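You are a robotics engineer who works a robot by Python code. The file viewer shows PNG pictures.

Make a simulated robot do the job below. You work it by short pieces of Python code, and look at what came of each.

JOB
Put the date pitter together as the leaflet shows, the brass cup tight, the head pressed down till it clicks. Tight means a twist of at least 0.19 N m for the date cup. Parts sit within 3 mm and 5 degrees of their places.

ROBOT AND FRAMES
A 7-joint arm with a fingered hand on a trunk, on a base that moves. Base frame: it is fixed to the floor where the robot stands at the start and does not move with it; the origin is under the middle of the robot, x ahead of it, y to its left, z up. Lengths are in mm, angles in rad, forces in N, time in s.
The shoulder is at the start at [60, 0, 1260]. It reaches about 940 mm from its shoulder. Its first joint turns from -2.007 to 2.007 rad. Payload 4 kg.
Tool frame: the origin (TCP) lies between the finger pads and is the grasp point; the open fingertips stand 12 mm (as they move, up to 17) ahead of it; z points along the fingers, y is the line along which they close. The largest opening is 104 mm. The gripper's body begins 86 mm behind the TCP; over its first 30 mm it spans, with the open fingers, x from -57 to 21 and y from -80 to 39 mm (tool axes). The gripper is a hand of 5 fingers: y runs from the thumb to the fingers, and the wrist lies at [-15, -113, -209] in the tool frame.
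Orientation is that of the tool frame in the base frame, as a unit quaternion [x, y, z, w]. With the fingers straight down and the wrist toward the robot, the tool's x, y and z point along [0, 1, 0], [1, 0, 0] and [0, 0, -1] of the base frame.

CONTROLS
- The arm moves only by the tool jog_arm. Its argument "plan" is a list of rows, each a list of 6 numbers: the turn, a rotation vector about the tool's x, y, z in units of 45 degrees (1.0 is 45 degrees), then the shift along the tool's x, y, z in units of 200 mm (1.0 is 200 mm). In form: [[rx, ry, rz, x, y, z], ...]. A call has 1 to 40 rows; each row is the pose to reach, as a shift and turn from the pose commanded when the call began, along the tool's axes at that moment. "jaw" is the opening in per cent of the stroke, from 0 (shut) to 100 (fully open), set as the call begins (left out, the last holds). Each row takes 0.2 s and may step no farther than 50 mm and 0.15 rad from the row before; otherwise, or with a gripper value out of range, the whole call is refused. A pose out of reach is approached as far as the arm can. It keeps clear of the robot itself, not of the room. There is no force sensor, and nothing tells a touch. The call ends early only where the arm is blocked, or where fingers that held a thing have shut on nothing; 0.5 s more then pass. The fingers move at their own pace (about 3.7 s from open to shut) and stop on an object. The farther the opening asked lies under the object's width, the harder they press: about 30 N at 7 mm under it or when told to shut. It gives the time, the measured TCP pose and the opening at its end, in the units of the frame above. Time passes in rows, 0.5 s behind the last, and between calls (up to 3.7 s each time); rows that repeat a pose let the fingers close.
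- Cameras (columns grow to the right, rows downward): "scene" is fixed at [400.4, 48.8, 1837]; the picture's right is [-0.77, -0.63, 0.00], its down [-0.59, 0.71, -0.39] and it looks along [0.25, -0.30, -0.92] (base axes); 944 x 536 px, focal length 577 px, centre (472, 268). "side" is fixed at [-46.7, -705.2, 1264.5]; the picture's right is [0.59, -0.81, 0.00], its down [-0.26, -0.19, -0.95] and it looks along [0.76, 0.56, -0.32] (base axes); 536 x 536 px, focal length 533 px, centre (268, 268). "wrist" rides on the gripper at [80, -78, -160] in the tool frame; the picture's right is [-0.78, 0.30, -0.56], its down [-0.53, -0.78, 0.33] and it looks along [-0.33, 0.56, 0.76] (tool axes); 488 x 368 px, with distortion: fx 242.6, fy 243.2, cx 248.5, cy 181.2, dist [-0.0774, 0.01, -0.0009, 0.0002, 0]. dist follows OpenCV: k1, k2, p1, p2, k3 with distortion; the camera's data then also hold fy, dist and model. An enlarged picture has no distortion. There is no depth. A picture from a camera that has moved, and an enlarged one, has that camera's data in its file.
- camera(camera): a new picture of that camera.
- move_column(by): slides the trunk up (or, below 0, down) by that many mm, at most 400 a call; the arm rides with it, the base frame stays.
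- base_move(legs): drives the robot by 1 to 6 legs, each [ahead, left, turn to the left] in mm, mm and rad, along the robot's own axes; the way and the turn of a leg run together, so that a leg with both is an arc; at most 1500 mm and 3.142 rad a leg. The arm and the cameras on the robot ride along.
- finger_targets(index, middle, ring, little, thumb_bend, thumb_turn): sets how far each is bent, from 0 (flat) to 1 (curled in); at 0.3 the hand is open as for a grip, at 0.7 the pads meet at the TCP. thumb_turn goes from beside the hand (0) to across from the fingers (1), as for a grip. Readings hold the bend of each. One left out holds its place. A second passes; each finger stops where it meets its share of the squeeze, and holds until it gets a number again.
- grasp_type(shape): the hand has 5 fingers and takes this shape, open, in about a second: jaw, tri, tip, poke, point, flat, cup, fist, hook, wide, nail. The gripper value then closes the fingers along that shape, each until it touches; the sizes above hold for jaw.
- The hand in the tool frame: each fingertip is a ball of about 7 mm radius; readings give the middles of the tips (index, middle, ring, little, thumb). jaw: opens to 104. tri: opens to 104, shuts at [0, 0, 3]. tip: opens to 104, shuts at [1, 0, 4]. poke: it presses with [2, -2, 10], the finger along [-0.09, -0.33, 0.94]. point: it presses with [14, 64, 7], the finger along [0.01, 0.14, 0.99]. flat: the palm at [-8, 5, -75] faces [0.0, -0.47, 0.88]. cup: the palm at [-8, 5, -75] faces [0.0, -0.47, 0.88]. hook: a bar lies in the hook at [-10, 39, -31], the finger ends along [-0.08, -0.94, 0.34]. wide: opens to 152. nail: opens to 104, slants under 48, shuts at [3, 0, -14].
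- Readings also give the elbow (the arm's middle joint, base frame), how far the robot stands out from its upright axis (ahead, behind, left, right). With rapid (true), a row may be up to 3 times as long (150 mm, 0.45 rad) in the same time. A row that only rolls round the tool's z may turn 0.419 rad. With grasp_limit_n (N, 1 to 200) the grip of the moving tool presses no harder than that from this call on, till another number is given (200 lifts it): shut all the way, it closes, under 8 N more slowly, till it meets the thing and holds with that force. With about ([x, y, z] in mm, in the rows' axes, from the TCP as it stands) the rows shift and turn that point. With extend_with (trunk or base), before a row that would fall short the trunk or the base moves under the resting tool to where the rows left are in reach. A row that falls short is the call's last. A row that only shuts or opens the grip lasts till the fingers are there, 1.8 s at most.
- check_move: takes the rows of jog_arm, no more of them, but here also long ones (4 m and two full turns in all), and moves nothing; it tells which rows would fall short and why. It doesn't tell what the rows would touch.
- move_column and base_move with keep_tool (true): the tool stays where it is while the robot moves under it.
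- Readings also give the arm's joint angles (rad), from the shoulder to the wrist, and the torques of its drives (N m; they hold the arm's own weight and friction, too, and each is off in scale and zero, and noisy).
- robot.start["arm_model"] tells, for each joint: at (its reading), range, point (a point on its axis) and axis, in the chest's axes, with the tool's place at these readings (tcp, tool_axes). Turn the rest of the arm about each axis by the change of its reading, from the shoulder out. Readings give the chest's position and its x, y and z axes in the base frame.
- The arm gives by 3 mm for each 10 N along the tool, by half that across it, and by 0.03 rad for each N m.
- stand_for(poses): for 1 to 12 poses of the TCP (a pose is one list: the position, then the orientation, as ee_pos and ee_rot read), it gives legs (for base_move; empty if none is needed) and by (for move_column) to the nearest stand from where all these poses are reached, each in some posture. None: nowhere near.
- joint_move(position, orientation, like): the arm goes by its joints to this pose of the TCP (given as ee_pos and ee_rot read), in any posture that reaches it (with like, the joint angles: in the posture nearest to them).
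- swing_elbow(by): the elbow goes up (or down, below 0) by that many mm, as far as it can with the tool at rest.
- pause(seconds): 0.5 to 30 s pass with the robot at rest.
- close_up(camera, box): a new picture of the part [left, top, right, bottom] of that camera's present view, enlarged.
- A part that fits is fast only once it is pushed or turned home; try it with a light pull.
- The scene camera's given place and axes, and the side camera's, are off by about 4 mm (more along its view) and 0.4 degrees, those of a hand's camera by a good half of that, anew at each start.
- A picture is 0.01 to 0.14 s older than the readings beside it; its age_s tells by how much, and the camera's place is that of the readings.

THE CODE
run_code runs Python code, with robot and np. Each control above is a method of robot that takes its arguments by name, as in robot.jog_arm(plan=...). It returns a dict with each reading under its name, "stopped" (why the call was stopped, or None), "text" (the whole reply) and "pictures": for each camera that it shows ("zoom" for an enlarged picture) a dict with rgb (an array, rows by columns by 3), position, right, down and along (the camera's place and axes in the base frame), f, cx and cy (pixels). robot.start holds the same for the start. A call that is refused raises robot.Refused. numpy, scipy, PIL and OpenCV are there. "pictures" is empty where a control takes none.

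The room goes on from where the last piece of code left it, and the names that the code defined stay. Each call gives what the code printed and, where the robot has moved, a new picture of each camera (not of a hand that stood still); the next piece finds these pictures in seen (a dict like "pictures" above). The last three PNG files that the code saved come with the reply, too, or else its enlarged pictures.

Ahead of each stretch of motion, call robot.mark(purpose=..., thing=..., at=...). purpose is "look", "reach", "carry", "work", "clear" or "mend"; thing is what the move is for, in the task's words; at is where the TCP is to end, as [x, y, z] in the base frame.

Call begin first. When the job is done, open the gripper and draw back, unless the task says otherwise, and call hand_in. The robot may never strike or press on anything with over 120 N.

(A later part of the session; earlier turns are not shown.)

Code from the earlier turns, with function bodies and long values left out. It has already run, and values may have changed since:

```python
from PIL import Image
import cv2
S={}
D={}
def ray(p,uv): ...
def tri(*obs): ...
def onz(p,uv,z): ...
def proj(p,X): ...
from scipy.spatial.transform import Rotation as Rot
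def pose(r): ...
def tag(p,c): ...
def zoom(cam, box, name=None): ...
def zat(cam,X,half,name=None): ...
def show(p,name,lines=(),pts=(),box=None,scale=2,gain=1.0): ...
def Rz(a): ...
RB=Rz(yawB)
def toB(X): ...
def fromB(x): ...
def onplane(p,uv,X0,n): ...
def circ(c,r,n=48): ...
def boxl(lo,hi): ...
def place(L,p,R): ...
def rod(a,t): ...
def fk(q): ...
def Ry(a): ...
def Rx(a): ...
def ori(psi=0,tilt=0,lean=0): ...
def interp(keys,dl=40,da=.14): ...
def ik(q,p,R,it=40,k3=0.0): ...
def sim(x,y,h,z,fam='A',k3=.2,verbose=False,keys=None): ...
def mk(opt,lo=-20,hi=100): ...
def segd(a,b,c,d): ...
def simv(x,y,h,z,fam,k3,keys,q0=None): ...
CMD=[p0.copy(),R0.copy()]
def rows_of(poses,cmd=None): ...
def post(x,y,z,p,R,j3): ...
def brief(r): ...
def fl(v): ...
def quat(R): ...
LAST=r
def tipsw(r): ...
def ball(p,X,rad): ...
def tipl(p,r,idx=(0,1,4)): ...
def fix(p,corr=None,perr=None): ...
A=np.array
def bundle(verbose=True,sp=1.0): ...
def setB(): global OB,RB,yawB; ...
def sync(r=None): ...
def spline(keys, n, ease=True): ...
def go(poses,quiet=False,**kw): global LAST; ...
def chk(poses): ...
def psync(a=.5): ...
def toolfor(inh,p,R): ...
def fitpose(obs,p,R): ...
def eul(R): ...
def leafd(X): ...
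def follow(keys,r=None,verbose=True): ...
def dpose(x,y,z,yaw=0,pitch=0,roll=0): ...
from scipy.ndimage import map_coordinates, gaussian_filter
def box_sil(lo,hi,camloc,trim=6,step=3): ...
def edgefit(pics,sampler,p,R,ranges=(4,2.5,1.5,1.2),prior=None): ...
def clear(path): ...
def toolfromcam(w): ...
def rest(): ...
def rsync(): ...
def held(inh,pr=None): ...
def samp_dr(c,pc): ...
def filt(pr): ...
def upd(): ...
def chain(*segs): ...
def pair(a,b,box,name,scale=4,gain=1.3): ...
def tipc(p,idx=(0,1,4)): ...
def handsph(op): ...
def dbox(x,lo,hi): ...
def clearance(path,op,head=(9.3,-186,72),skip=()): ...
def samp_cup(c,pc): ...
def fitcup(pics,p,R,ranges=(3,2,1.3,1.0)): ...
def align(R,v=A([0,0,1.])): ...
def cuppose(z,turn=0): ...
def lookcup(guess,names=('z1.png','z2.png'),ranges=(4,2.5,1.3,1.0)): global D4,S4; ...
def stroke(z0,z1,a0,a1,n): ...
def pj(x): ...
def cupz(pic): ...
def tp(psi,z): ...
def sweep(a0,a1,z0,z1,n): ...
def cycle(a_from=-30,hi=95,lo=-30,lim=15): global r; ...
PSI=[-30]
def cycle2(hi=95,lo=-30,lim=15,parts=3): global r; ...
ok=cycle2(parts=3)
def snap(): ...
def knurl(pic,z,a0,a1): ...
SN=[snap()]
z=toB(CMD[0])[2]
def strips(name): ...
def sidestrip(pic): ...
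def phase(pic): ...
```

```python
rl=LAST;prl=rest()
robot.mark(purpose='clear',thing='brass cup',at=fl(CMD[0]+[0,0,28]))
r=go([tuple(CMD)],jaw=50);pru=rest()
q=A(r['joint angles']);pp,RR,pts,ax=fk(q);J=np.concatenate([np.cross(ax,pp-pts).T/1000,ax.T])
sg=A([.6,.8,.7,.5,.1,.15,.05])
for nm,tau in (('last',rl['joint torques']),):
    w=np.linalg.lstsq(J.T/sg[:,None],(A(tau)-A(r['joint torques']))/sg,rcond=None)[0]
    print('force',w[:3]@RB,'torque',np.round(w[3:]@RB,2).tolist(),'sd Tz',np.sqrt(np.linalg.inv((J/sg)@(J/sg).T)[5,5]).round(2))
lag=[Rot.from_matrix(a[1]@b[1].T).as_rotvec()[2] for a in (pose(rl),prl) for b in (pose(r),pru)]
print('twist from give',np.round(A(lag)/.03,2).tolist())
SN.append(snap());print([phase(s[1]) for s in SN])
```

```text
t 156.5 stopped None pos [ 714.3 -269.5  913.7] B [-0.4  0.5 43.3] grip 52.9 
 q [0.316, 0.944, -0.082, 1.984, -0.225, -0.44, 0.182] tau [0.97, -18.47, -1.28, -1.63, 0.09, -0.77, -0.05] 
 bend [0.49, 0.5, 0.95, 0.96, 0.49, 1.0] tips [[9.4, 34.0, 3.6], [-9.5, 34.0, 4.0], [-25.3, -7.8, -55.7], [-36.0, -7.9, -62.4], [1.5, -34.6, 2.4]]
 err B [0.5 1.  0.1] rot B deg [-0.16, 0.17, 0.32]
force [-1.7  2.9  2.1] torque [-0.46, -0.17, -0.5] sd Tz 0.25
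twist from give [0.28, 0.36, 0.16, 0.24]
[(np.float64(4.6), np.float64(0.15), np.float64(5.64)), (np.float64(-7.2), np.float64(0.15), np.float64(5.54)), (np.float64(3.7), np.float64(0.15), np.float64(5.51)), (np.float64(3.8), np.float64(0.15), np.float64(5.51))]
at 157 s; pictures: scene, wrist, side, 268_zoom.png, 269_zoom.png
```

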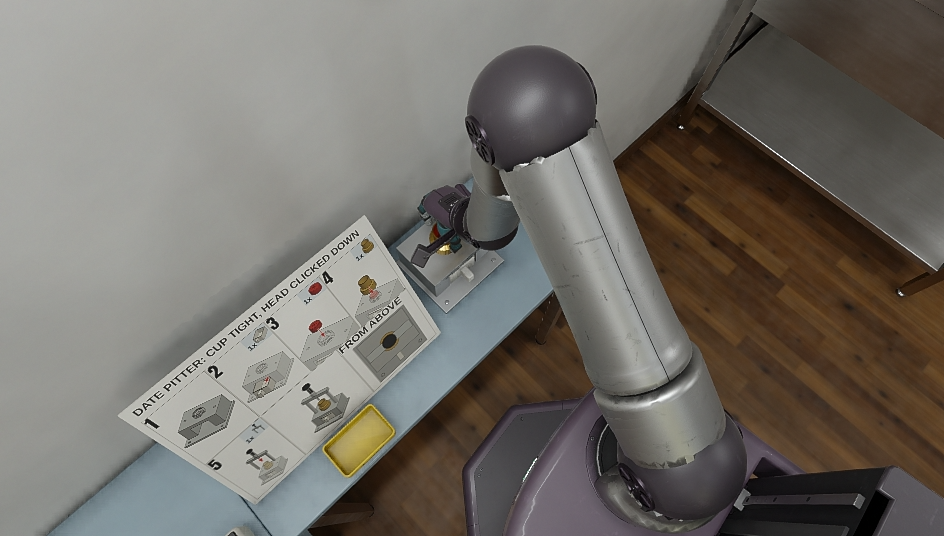

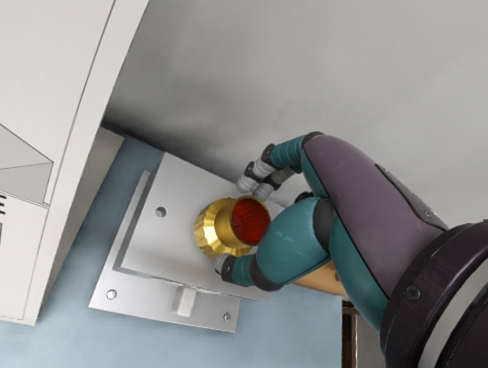

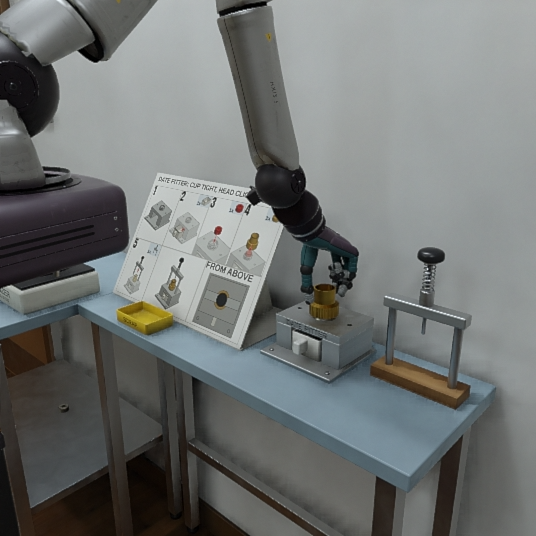

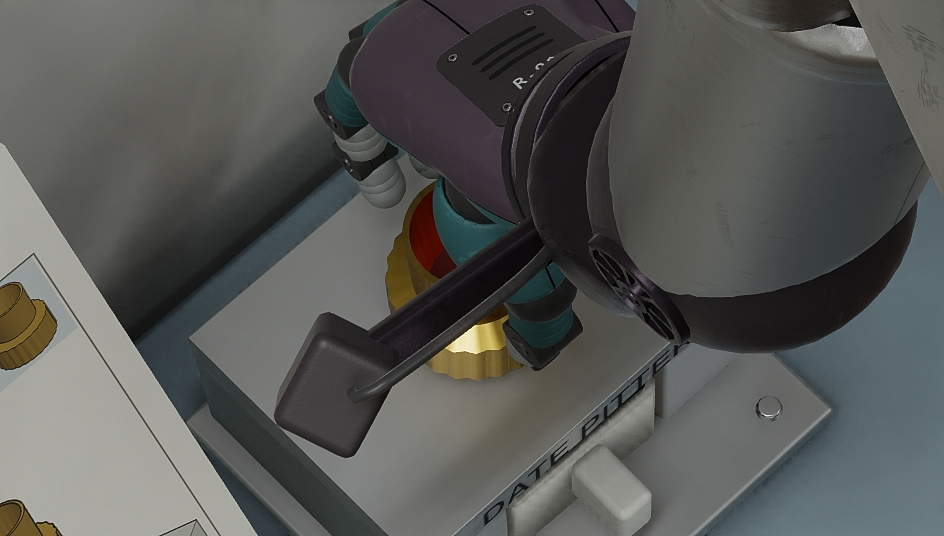

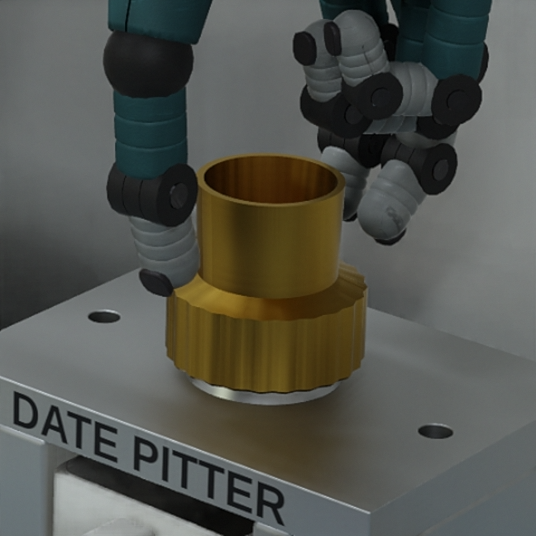

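```python
robot.mark(purpose='work',thing='brass cup',at=fl(tp(-26,z)[0]))
r=go([tp(PSI[0],z)]*4+sweep(PSI[0],PSI[0]-14,z,z,5),jaw=15,grasp_limit_n=28);PSI[0]-=14
rl=LAST;prl=rest();print('rest lag',np.degrees(Rot.from_matrix(prl[1]@CMD[1].T).as_rotvec()[2]).round(2))
SN.append(snap());print([tuple(map(float,phase(s[1]))) for s in SN])
show(zoom('wrist',[160,160,290,290]),'z2.png',scale=1.6)
```

```text
t 159.6 stopped None pos [ 714.4 -267.3  912.1] B [-0.6  2.7 41.7] grip 22.8 
 q [0.143, 0.956, -0.19, 1.99, 0.089, -0.419, 0.225] tau [2.83, -18.79, -5.51, -1.72, 0.8, -0.99, 0.03] 
 bend [0.61, 0.59, 1.0, 1.0, 0.58, 1.0] tips [[10.0, 18.6, 4.3], [-7.1, 21.7, 3.7], [-25.2, -4.6, -65.7], [-37.4, -5.4, -70.8], [-6.0, -22.8, 1.6]]
 err B [ 0.6  3.2 -1.5] rot B deg [-0.09, -0.07, 1.0]
rest lag 0.68
[(4.6, 0.15, 5.64), (-7.2, 0.15, 5.54), (3.7, 0.15, 5.51), (3.8, 0.15, 5.51), (3.8, 0.15, 5.51)]
at 160 s; pictures: scene, wrist, side, z2.png
```

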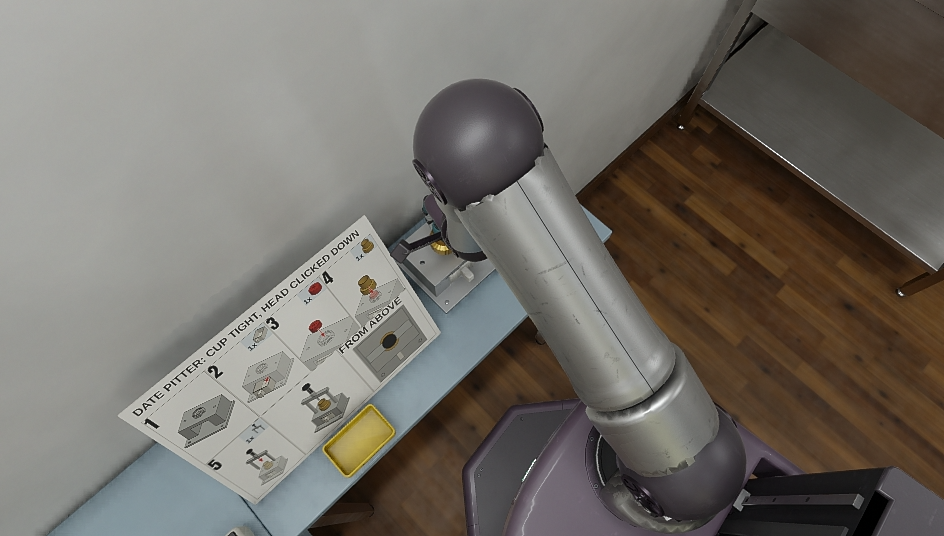

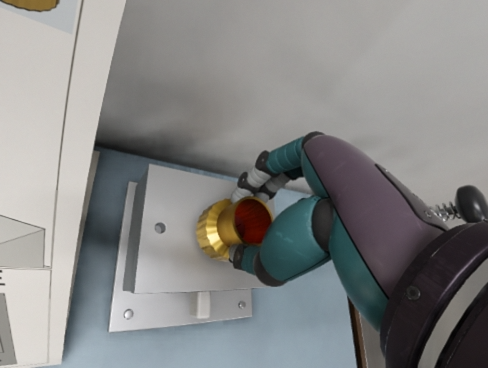

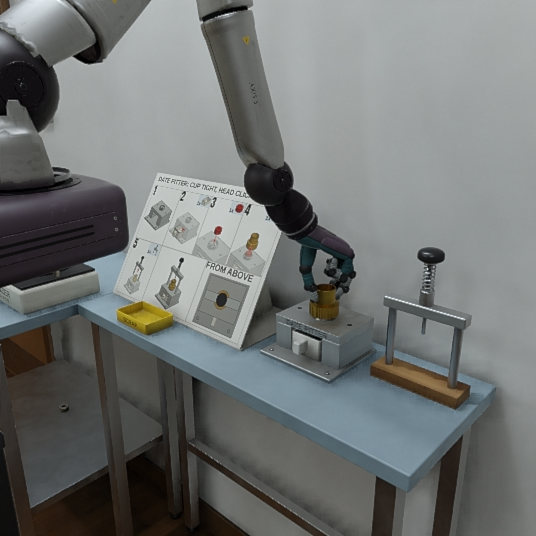

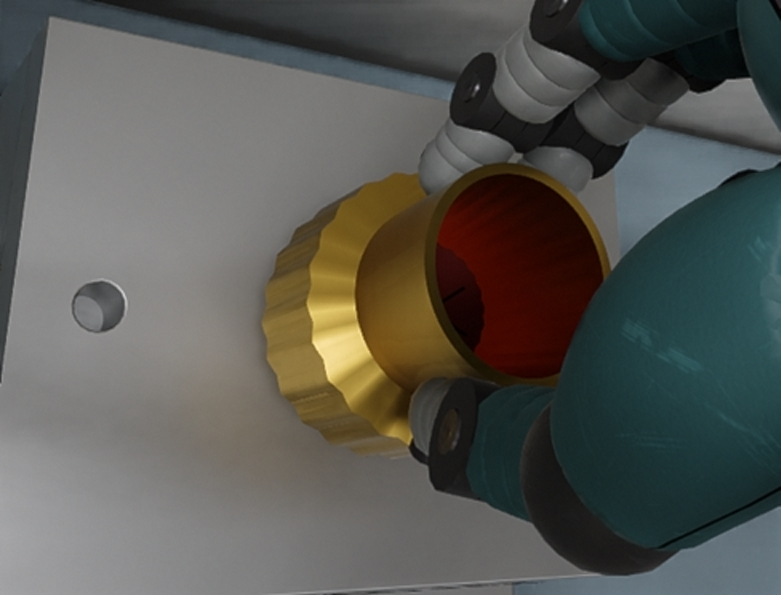

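```python
M_head=boxl([-12,-68,-16],[12,68,0])+[circ([0,0,0],11),circ([0,0,22],11),circ([0,0,82],21)]+[circ([0,s*55.2,z],7) for s in (1,-1) for z in (-16,-122)]
def samp_head(c,pc,legs=True):
    out=box_sil([-11.5,-67.5,-15.5],[11.5,67.5,-.5],c,trim=4,step=4)
    for cy,rad,zs in ((55.2,7,np.arange(-116,-25,4.)),(-55.2,7,np.arange(-116,-25,4.)),(0,11,np.arange(5,20,3.))):
        a0=np.arctan2(c[1]-cy,c[0])
        for s in (1,-1):
            a=a0+s*np.arccos(min(1,rad/np.hypot(c[0],c[1]-cy)))
            out+=[(A([rad*np.cos(a),cy+rad*np.sin(a),z]),A([0,0,1.])) for z in zs]
    return out
pH,RH=edgefit([S['hd'],D['hd'],D['head']],samp_head,fromB([9.3,-186,72]),RB,ranges=(2,1.3,1))
show(S['hd'],'z1.png',place(M_head,pH,RH),scale=2,box=[270,40,680,536]);show(D['head'],'z2.png',place(M_head,pH,RH),scale=2,gain=1.3)
TH=25;RHg=ori(eul(RH)[0],TH);gH=pH+RH@A([0,-15,-4.3])
print('grasp',toB(gH),clearance([(gH,RHg)],22,toB(pH)),clearance([(gH,RHg)],50,toB(pH)))
KH=[(fromB([-2,0,70]),ori(-20,1)),(fromB([-70,-40,90]),ori(-12,8)),(fromB([-100,-150,102]),ori(-4,18)),(fromB([-62,-226,106]),RHg),(gH+RB@A([-6,-26,35]),RHg),(gH+RB@A([0,-13,20]),RHg)]
path=chain(3,(KH,18));print(len(path),clearance(path,50,toB(pH)));follow(KH+[(gH,RHg),(fromB([0,-15,135]),RHg)]);chk(path+[(gH,RHg)])
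```

```text
edges 457 inliers 348 B [   9.2 -185.8   72.2] [-0.2 -0.1 -0.1]
grasp [   9.1 -200.9   67.9] {'leaf': 298, 'wall': 41, 'base': 131, 'bar': -2, 'knob': 8, 'stem': 1} {'leaf': 301, 'wall': 32, 'base': 131, 'bar': 5, 'knob': 8, 'stem': 14}
21 {'leaf': 59, 'wall': 32, 'base': 31, 'bar': 14, 'knob': 14, 'stem': 14}
[0.23, 0.87, -0.14, 2.02, -0.03, -0.39, 0.22] step 0.12 e 0.000 wrist [-115.    21.3  278.9] cam [-54.8 106.5 242.5] leaf: wrist 201 cam 109
[0.77, 0.79, 0.11, 2.16, -0.62, -0.45, 0.31] step 0.21 e 0.000 wrist [-190.1  -59.4  295.1] cam [-141.6   36.9  271.2] leaf: wrist 305 cam 212
[1.32, 0.9, 0.33, 1.87, -2.01, -0.48, 1.26] step 0.65 e 0.000 wrist [-218.7 -220.7  296.3] cam [-183.8 -116.1  290.9] leaf: wrist 433 cam 334
[1.18, 1.05, 0.12, 1.44, -2.21, -0.87, 1.58] step 0.16 e 0.000 wrist [-175.8 -327.6  289.3] cam [-148.  -221.   296.9] leaf: wrist 499 cam 397
[1.05, 1.13, 0.07, 1.26, -2.19, -0.89, 1.7] step 0.09 e 0.000 wrist [-110.7 -328.4  286.1] cam [ -82.8 -221.8  293.8] leaf: wrist 475 cam 369
[1.03, 1.15, 0.07, 1.27, -2.15, -0.85, 1.67] step 0.03 e 0.000 wrist [-104.7 -315.4  271.1] cam [ -76.8 -208.8  278.8] leaf: wrist 458 cam 352
[1.02, 1.18, 0.08, 1.3, -2.11, -0.82, 1.62] step 0.05 e 0.000 wrist [-104.7 -302.4  251.1] cam [ -76.8 -195.8  258.8] leaf: wrist 442 cam 336
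[0.9, 0.83, 0.27, 1.87, -1.77, -0.5, 1.4] step 0.14 e 0.000 wrist [-113.8 -116.6  318.3] cam [-86.  -10.  325.9] leaf: wrist 303 cam 220
every row is in reach
at 160 s; pictures: scene, wrist, side, z1.png, z2.png
```

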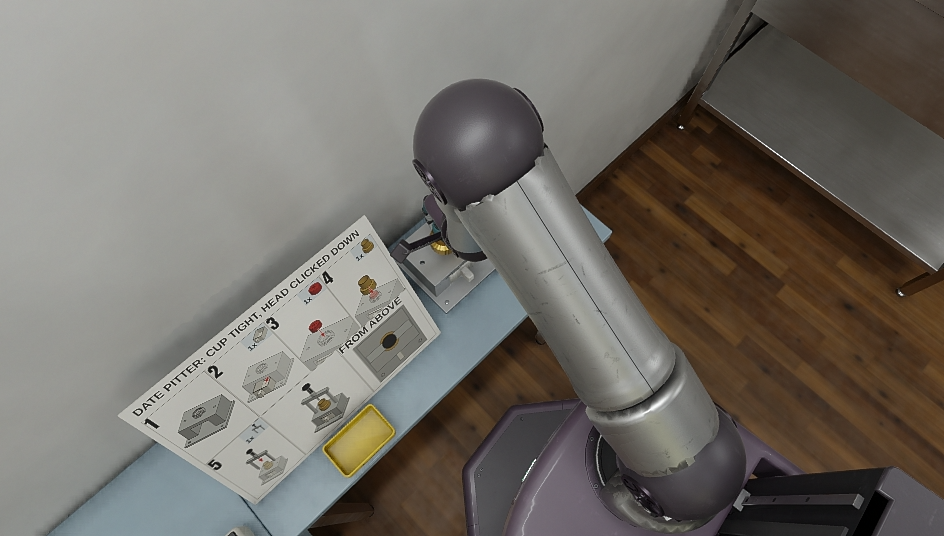

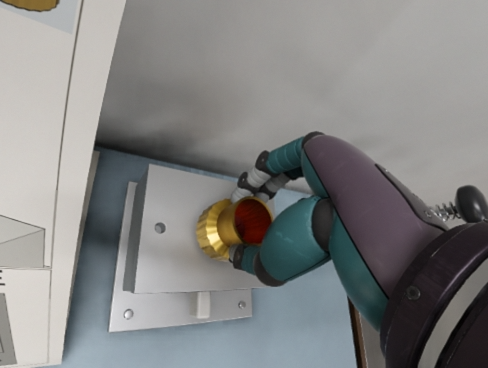

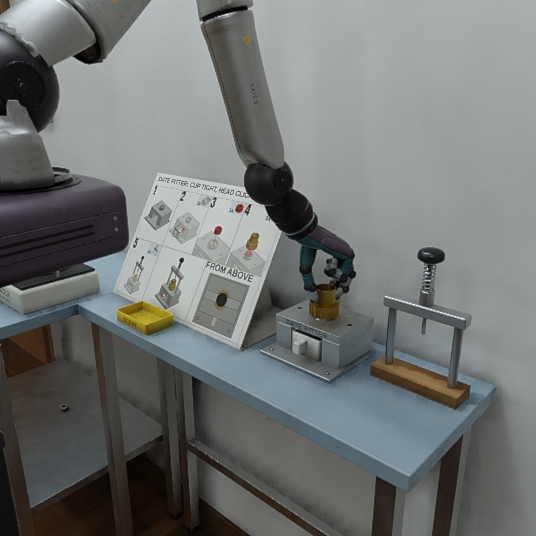

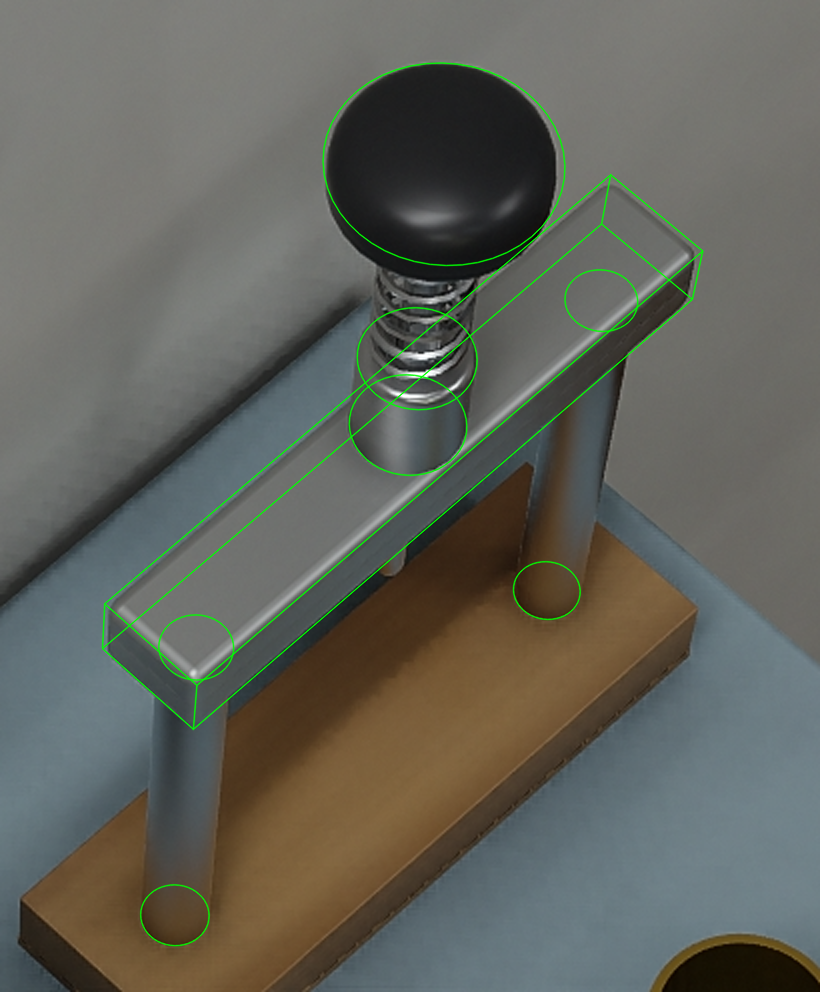

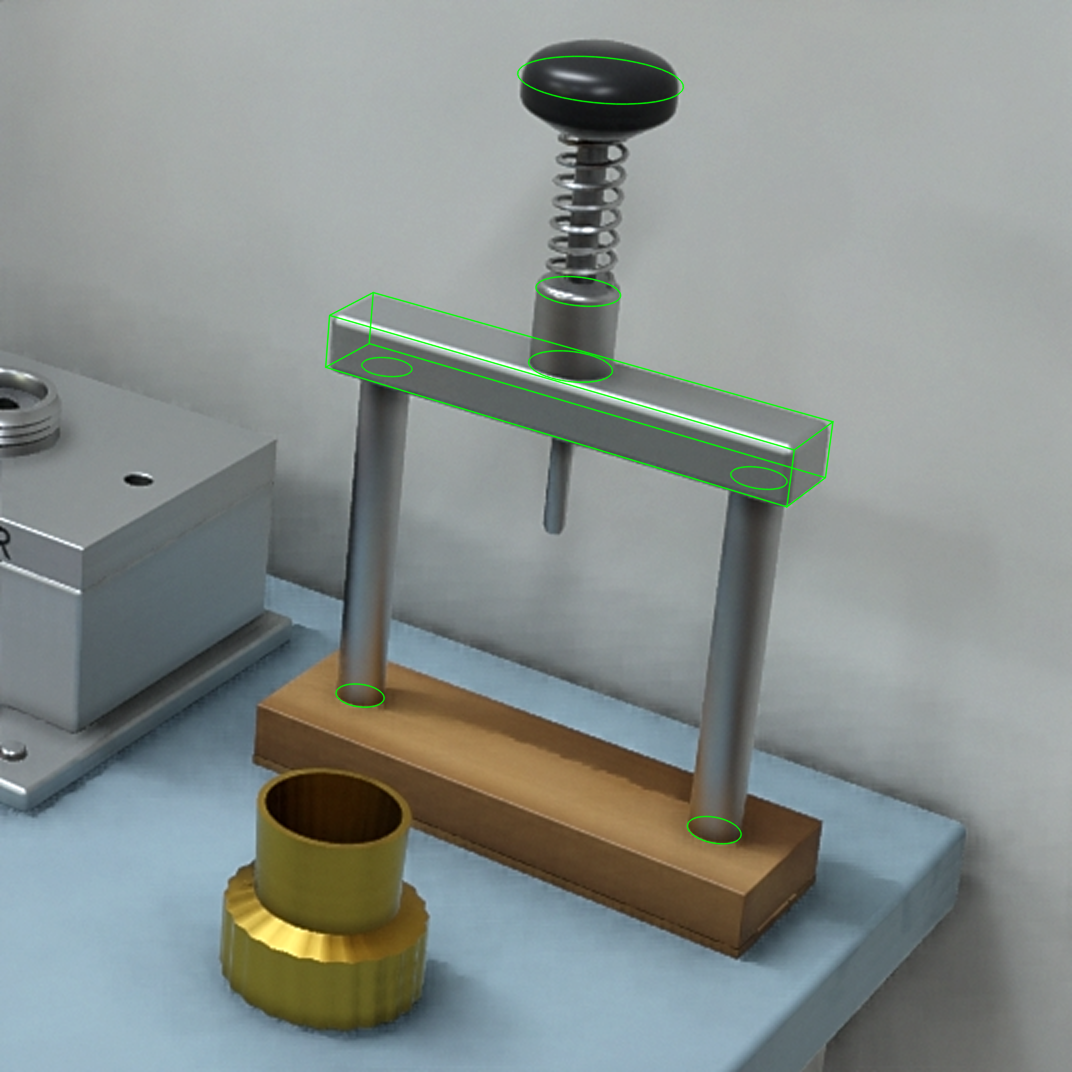

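```python
KH=[(fromB([-2,0,71]),ori(-20,1,-1)),(fromB([-70,-40,90]),ori(-12,8,-9)),(fromB([-100,-150,100]),ori(-4,18,-10)),(fromB([-62,-226,106]),ori(0,TH,-3)),(gH+RB@A([-6,-26,35]),RHg),(gH+RB@A([0,-8,12]),RHg)]
path=chain(3,(KH,19));cl=clearance(path,50,toB(pH));print(len(path),cl);q,ms=follow(KH,verbose=False);print(ms)
c=robot.check_move(plan=rows_of(path));print(c['text'].split('\n')[0])
if min(cl.values())>5 and c['text'].startswith('every'):
    robot.mark(purpose='reach',thing='head',at=fl(gH))
    r=go(path,jaw=49);upd()
    D4=zat('side',gH+[0,0,30],55);S4=zat('scene',gH+[0,0,30],50);W4=zoom('wrist',[130,110,400,330])
    show(D4,'z1.png',tipc(D4),scale=1.6,gain=1.2);show(S4,'z2.png',tipc(S4),scale=1.6,box=[200,0,750,536]);show(W4,'z3.png',place(M_head,pH,RH),scale=2)
    print('cup',tuple(map(float,phase(zat('side',fromB([0,0,30]),40)))))
```

```text
22 {'leaf': 59, 'wall': 32, 'base': 31, 'bar': 12, 'knob': 13, 'stem': 16}
0.32118448491129825
every row is in reach
t 165.4 stopped None pos [ 701.  -480.3  950.8] B [   9.3 -210.5   80.4] grip 51.5 
 q [0.848, 1.162, -0.209, 1.29, -1.869, -0.986, 1.566] tau [0.98, -22.3, -1.36, -4.12, 0.77, -0.41, -0.22] 
 bend [0.5, 0.5, 0.95, 0.96, 0.5, 1.0] tips [[9.8, 33.2, 4.6], [-8.9, 32.7, 4.7], [-25.4, -7.1, -55.3], [-36.5, -9.0, -62.3], [-0.2, -33.5, 2.9]]
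 err B [ 0.1 -1.6  0.6] rot B deg [-0.13, -0.12, 0.18]
rest err B [ 2.1 -0.9 -0.6]
cup (4.0, 0.17, 5.52)
at 165 s; pictures: scene, wrist, side, z1.png, z2.png, z3.png
```

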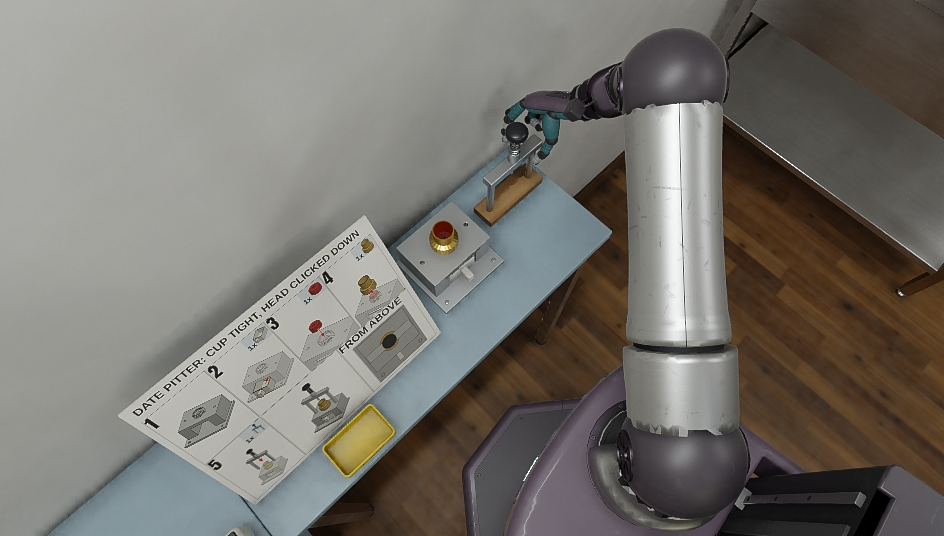

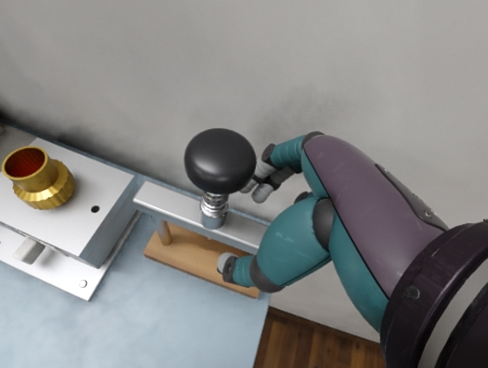

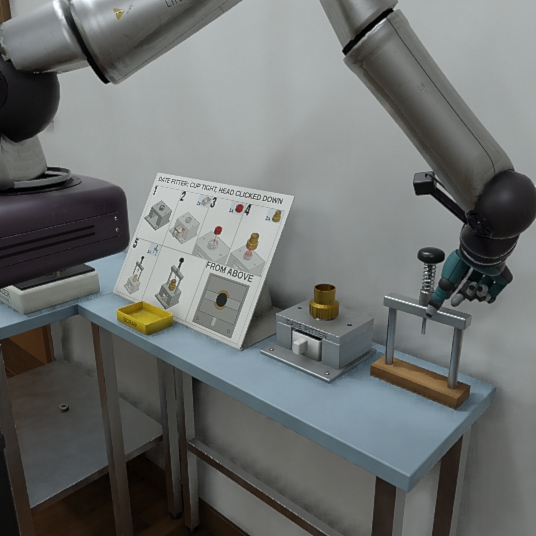

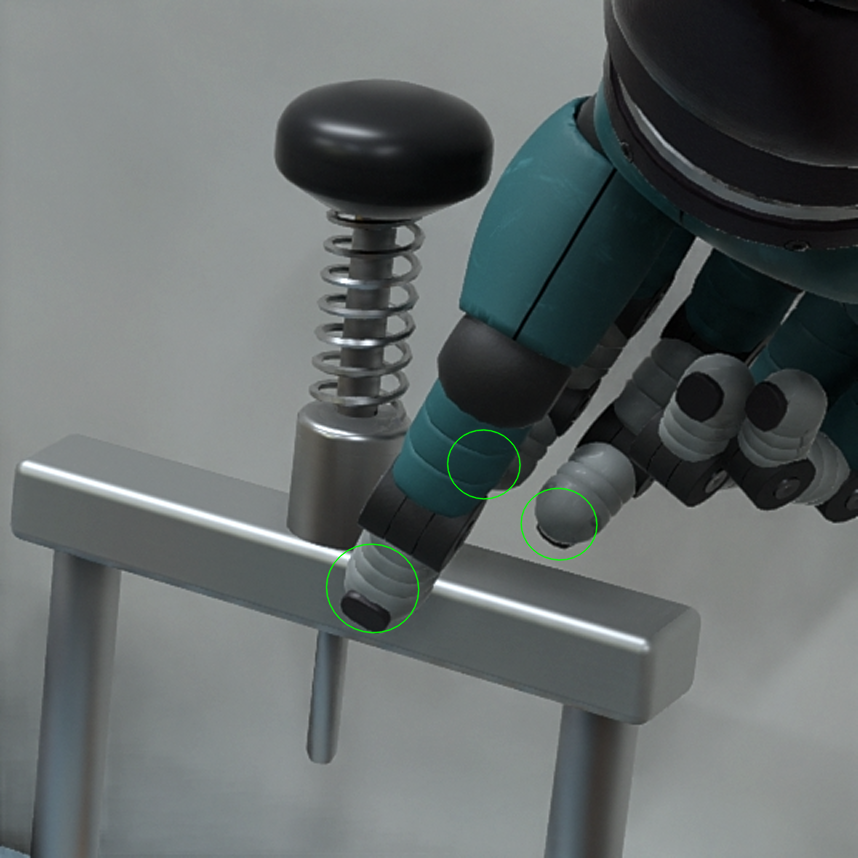

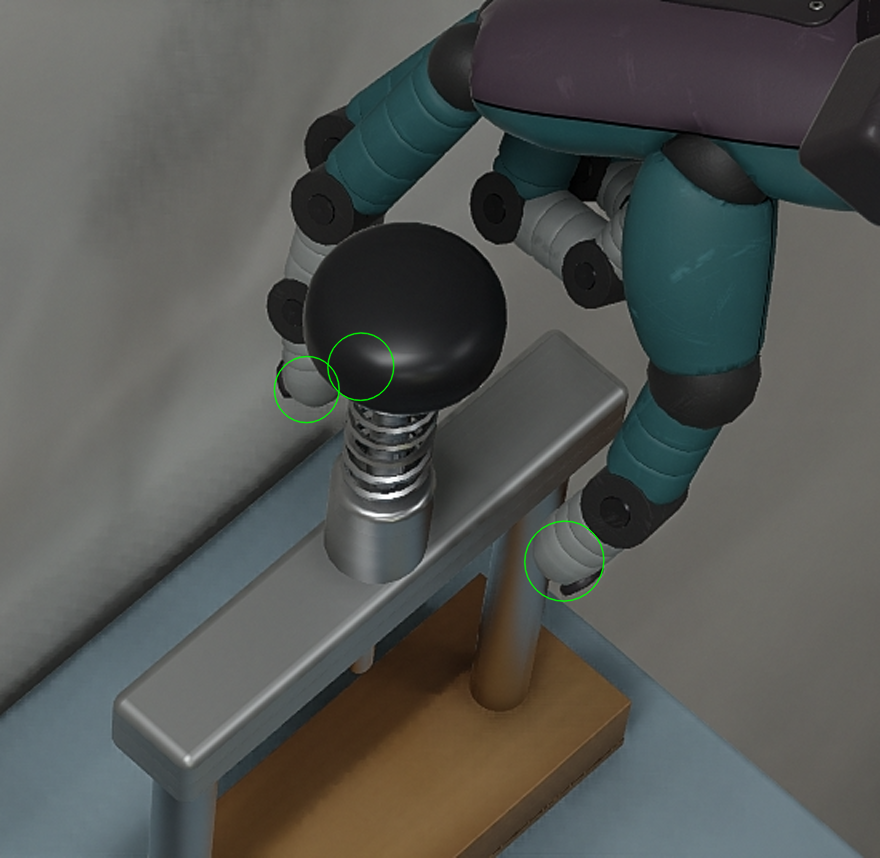

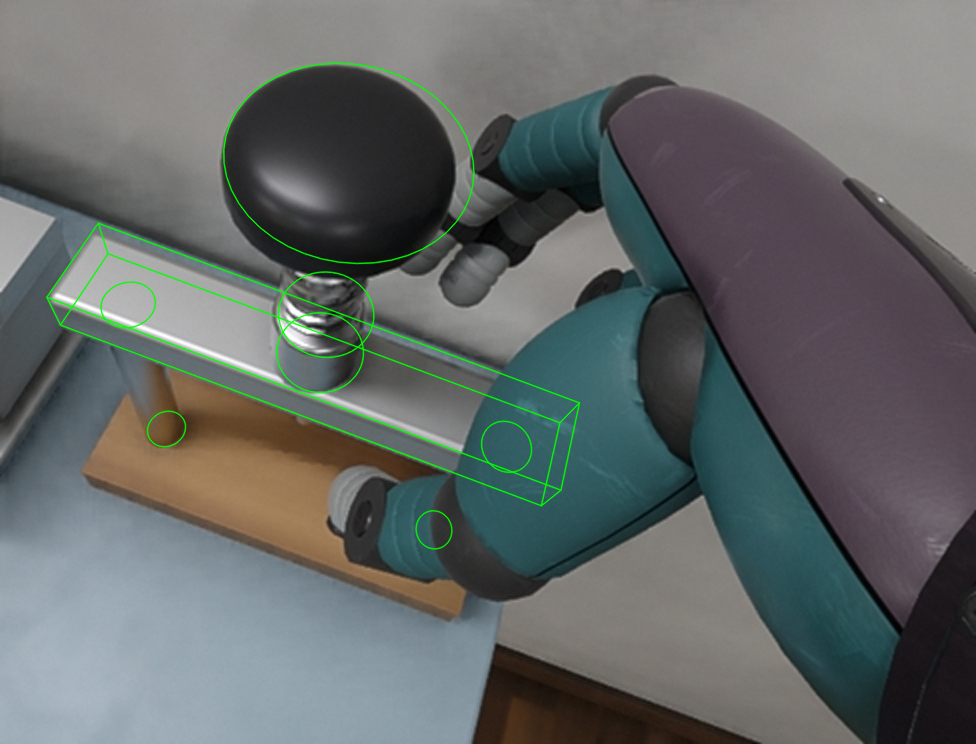

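```python
th,e=tri((fix(D4),A((385,583))/1.6),(fix(S4),A((567,549))/1.6+[200,0]));d=th-(CMD[0]+CMD[1]@A(LAST['fingertips'][4]));print('offset B',d@RB,e)
CMD[0]=CMD[0]+.8*d
gH=pH+RH@A([0,-14,-4.0])
r=go(spline([(gH,RHg)],4),jaw=33)
D4=zat('side',gH,40);S4=zat('scene',gH+[0,0,20],45)
show(D4,'z1.png',tipc(D4),scale=1.6,gain=1.2);show(S4,'z2.png',tipc(S4),scale=1.6,box=[200,0,750,536])
```

```text
offset B [ 1.2 -1.9  1.3] [0.0, 0.0]
t 166.8 stopped None pos [ 701.6 -467.7  938.4] B [   8.5 -197.9   68. ] grip 34.5 
 q [0.855, 1.171, -0.175, 1.319, -1.862, -0.944, 1.532] tau [0.68, -22.66, -1.32, -4.21, 0.65, -0.52, -0.15] 
 bend [0.57, 0.57, 0.95, 0.96, 0.56, 1.0] tips [[8.3, 24.9, 4.5], [-9.1, 23.4, 4.0], [-25.4, -7.1, -55.3], [-36.5, -9.0, -62.3], [-0.8, -25.9, 2.9]]
 err B [-0.6  2.  -0.1] rot B deg [-0.13, -0.12, 0.18]
at 167 s; pictures: scene, wrist, side, z1.png, z2.png
```

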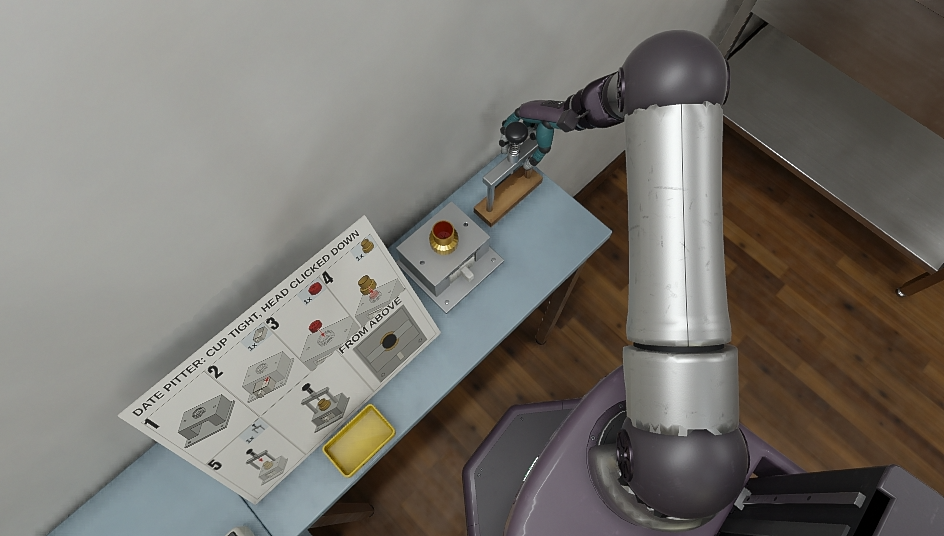

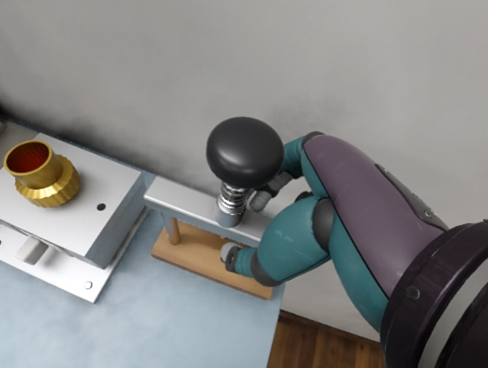

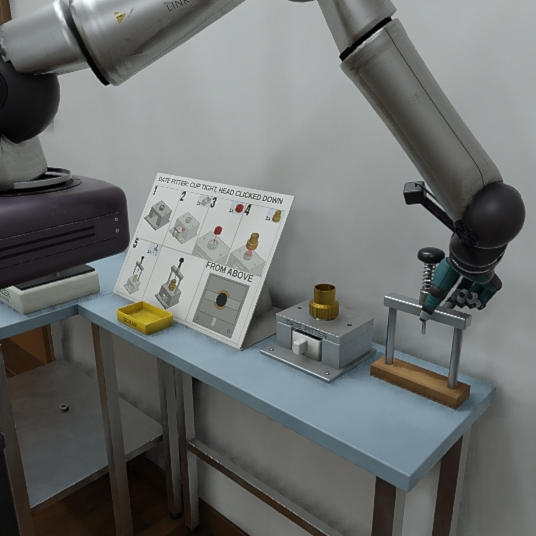

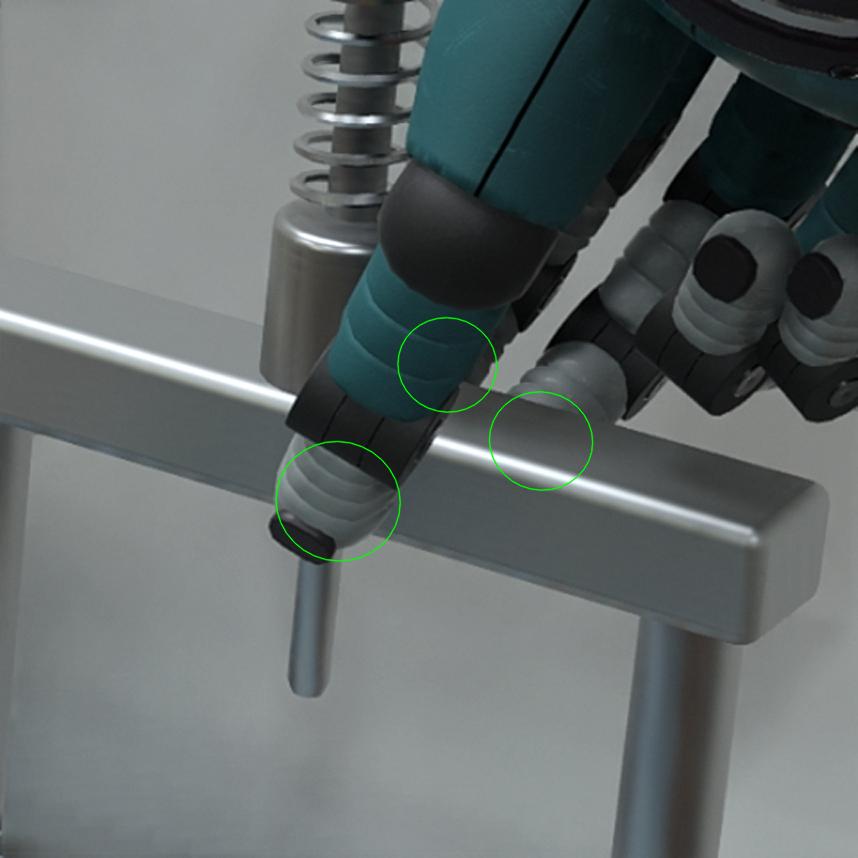

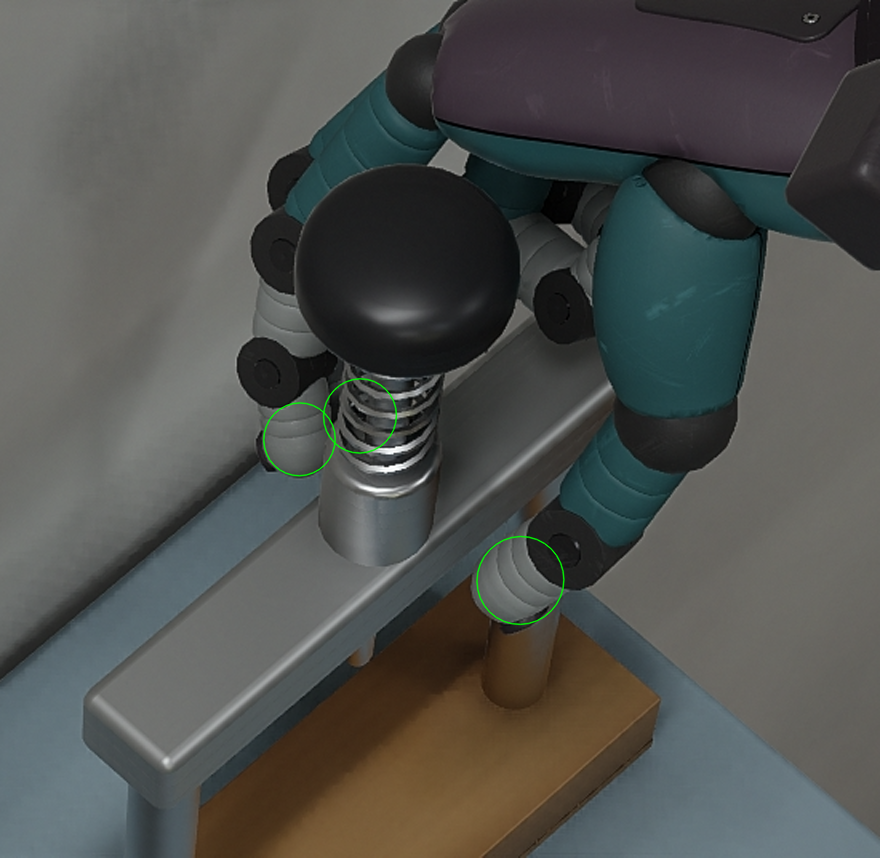

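```python
r=go([tuple(CMD)]*3,jaw=5,grasp_limit_n=20)
inH=(CMD[1].T@(pH-CMD[0]),CMD[1].T@RH)
def lookhead(guess,ranges=(4,2.5,1.3,1.0),extra=()):
    global D4,S4
    c=guess[0]-[0,0,45]
    D4=zat('side',c,72);S4=zat('scene',c,58)
    p,R=edgefit([D4,S4]+list(extra),samp_head,*guess,ranges=ranges)
    show(D4,'z1.png',place(M_head,p,R),scale=1.8,gain=1.3);show(S4,'z2.png',place(M_head,p,R),scale=1.8,box=[200,0,750,536])
    return p,R
ph_,Rh_=lookhead((pH,RH))
if 15<r['grip_width']<25 and np.abs(eul(Rh_)).max()<2.5:
    robot.mark(purpose='carry',thing='head',at=fl(toolfor(inH,fromB([0,0,122]),RB)[0]))
    r=go(spline([(CMD[0]+[0,0,22],CMD[1])],6))
    ph_,Rh_=lookhead(held(inH,CMD));print('expected',toB(held(inH,CMD)[0]))
```

```text
t 168.9 stopped None pos [ 701.6 -467.5  938. ] B [   8.5 -197.7   67.6] grip 18.5 
 q [0.855, 1.171, -0.173, 1.319, -1.862, -0.944, 1.531] tau [1.03, -22.98, -1.25, -4.72, 0.75, -0.56, -0.14] 
 bend [0.63, 0.63, 1.0, 1.0, 0.63, 1.0] tips [[8.3, 16.5, 3.8], [-9.6, 15.7, 3.9], [-24.0, -7.4, -62.5], [-35.9, -7.6, -68.8], [0.0, -16.5, 3.8]]
 err B [-0.7  2.2 -0.5] rot B deg [-0.13, -0.12, 0.18]
edges 275 inliers 234 B [   9.9 -185.8   70.8] [-0.2  0.2 -0.1]
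t 170.7 stopped None pos [ 702.3 -468.4  960.9] B [   9.3 -198.5   90.5] grip 18.3 
 q [0.845, 1.119, -0.19, 1.344, -1.874, -0.963, 1.559] tau [0.61, -23.32, -1.27, -5.82, 0.93, -0.94, -0.01] 
 bend [0.63, 0.63, 1.0, 1.0, 0.62, 1.0] tips [[8.3, 16.5, 3.8], [-9.6, 15.7, 3.9], [-25.5, -3.9, -65.5], [-37.0, -6.9, -70.0], [0.0, -16.5, 3.8]]
 err B [0.1 1.4 0.4] rot B deg [-0.05, -0.07, 0.35]
edges 273 inliers 230 B [   9.6 -186.5   93.2] [-0.3  0.8 -2.3]
expected [   9.2 -185.8   94.2]
at 171 s; pictures: scene, wrist, side, z1.png, z2.png
```

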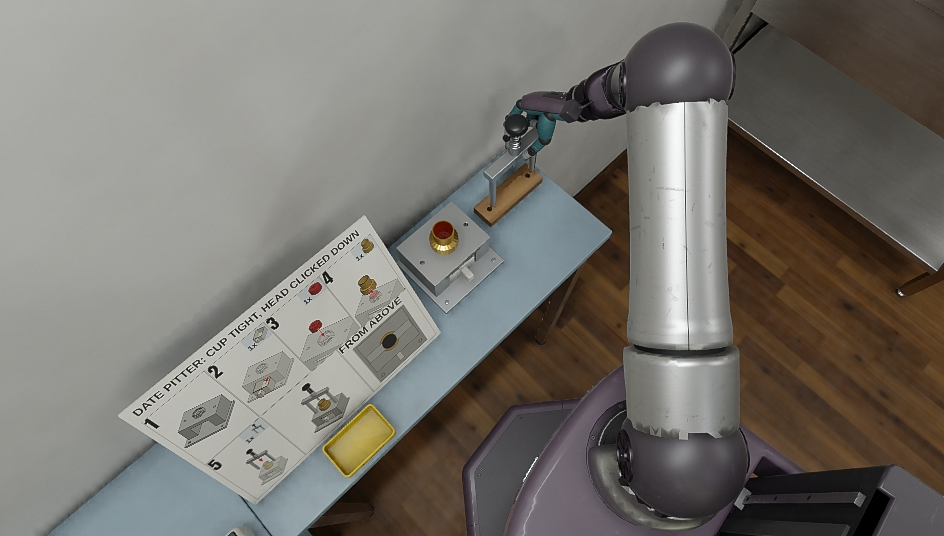

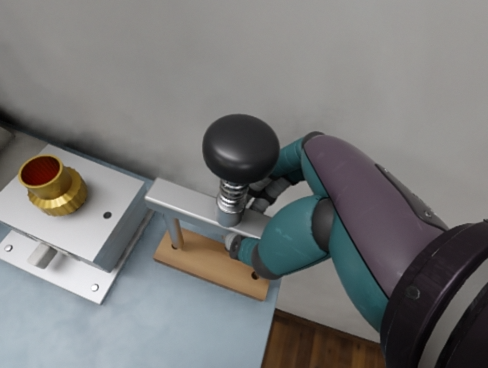

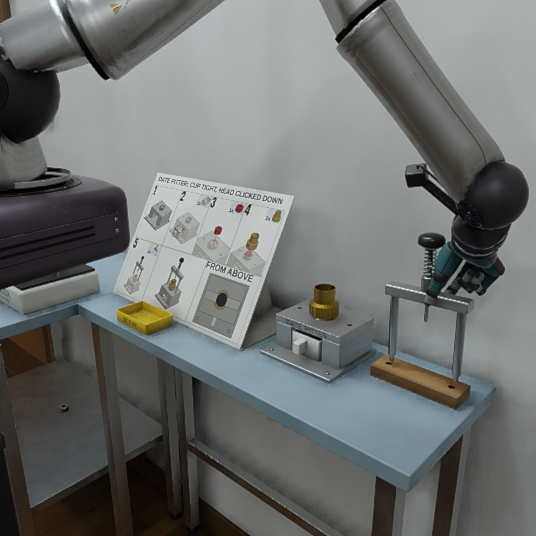

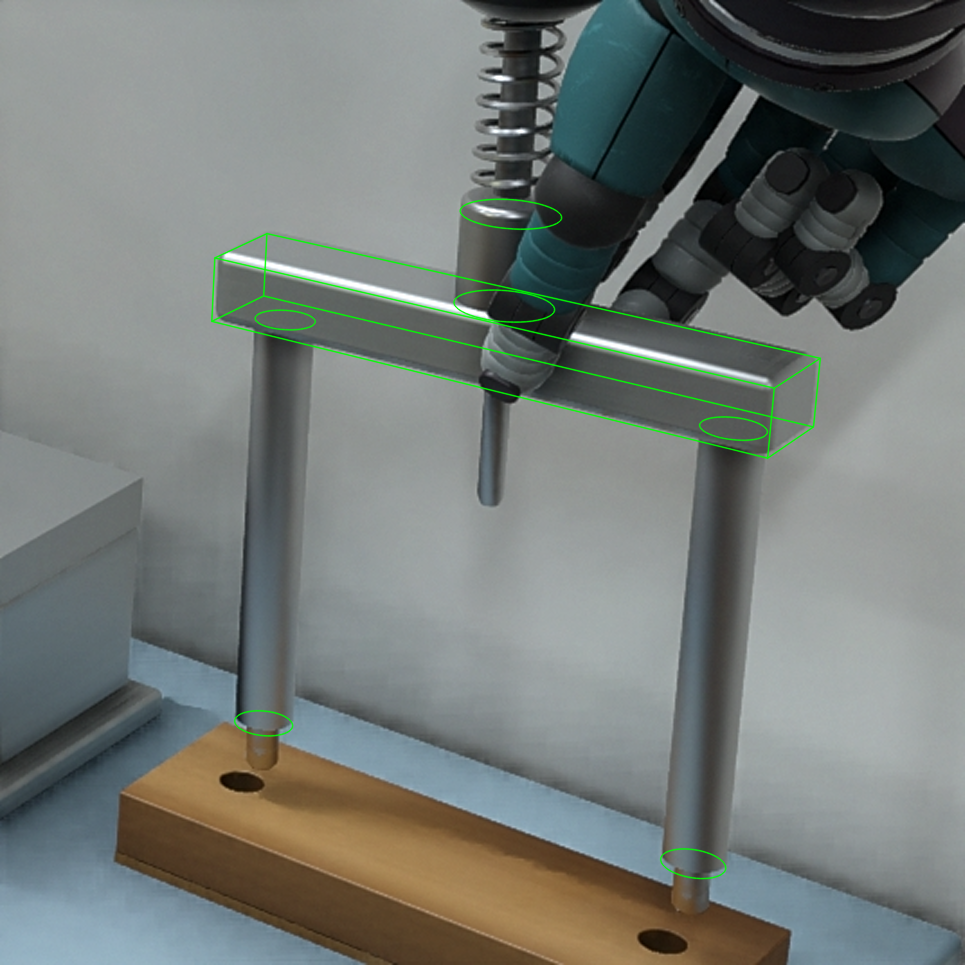

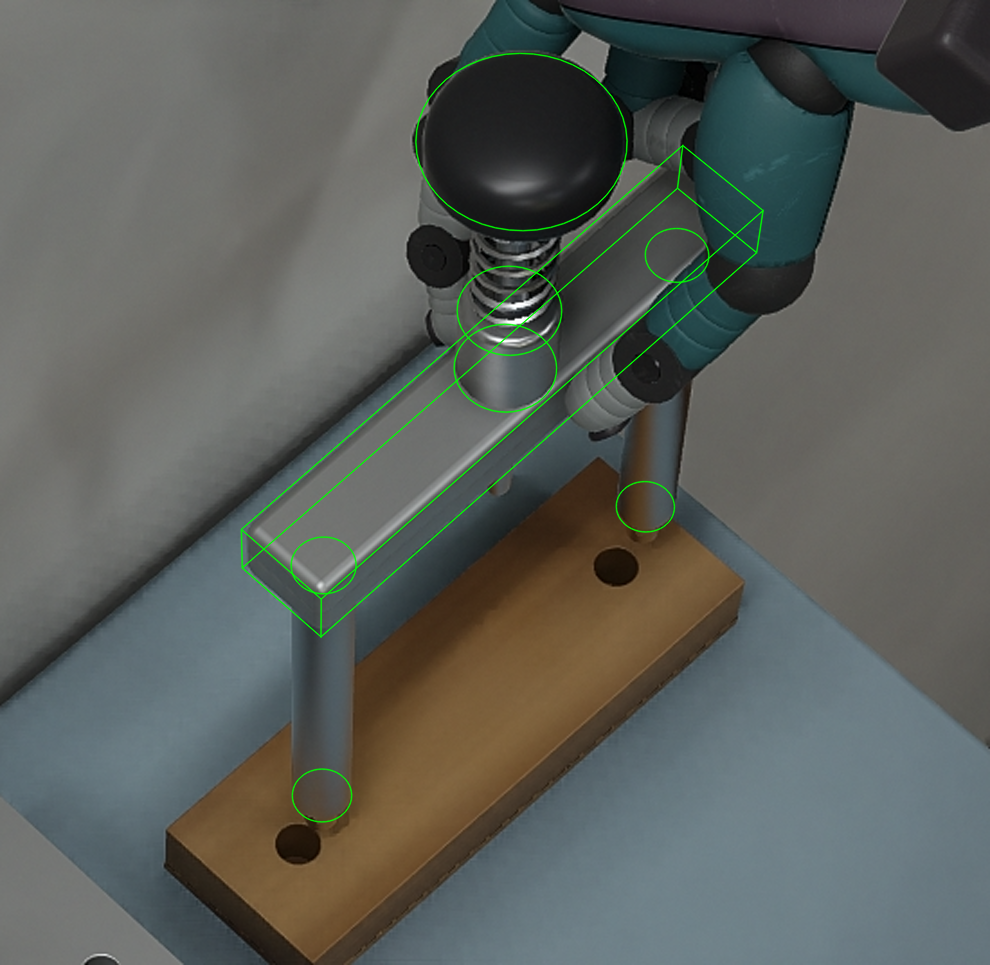

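```python
M_head=boxl([-12,-68,-16],[12,68,0])+[circ([0,0,0],11)]+[circ([0,s*55.2,z],rr) for s in (1,-1) for z,rr in ((-122.5,7),(-134.5,3))]
inH=(CMD[1].T@(ph_-CMD[0]),CMD[1].T@Rh_)
HK=[dpose(5,-184,138,0,.4,-1),dpose(-25,-150,159),dpose(-52,-90,161),dpose(-51,-32,159),dpose(-25,-3,155),dpose(-2,0,148),dpose(0,0,143)]
TK=[toolfor(inH,*d) for d in HK];path=spline(TK,18)
print(clearance(path,20,skip=('bar','knob','stem')));print(follow(TK,verbose=False)[1])
c=robot.check_move(plan=rows_of(path));print(c['text'].split('\n')[0])
if c['text'].startswith('every'):
    r=go(path)
    ph_,Rh_=lookhead(held(inH,CMD),ranges=(6,4,2.5,1.3,1))
    def pegs(p,R): return [toB(p+R@A([0,s*55.2,-134.5])) for s in (1,-1)]
    print(pegs(ph_,Rh_))
```

```text
{'leaf': 107, 'wall': 42, 'base': 124}
0.12340416313586
every row is in reach
t 175.0 stopped None pos [ 712.  -281.7 1009.1] B [ -1.4 -11.8 138.7] grip 17.3 
 q [0.656, 0.81, -0.045, 1.868, -1.613, -0.724, 1.374] tau [1.13, -19.06, -0.23, -3.34, 0.76, -1.15, -0.07] 
 bend [0.63, 0.63, 1.0, 1.0, 0.63, 1.0] tips [[8.3, 16.5, 3.8], [-9.6, 15.7, 3.9], [-25.5, -3.9, -65.5], [-37.0, -6.9, -70.0], [-0.6, -16.9, 2.5]]
 err B [-1.1  1.4 -0.7] rot B deg [-0.06, 0.2, 0.43]
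edges 258 inliers 220 B [  0.2   1.1 141.8] [ 1.4 -0.8 -0.2]
[array([ 0.8, 55.7,  7. ]), array([  3.5, -54.6,   7.5])]
at 175 s; pictures: scene, wrist, side, z1.png, z2.png
```

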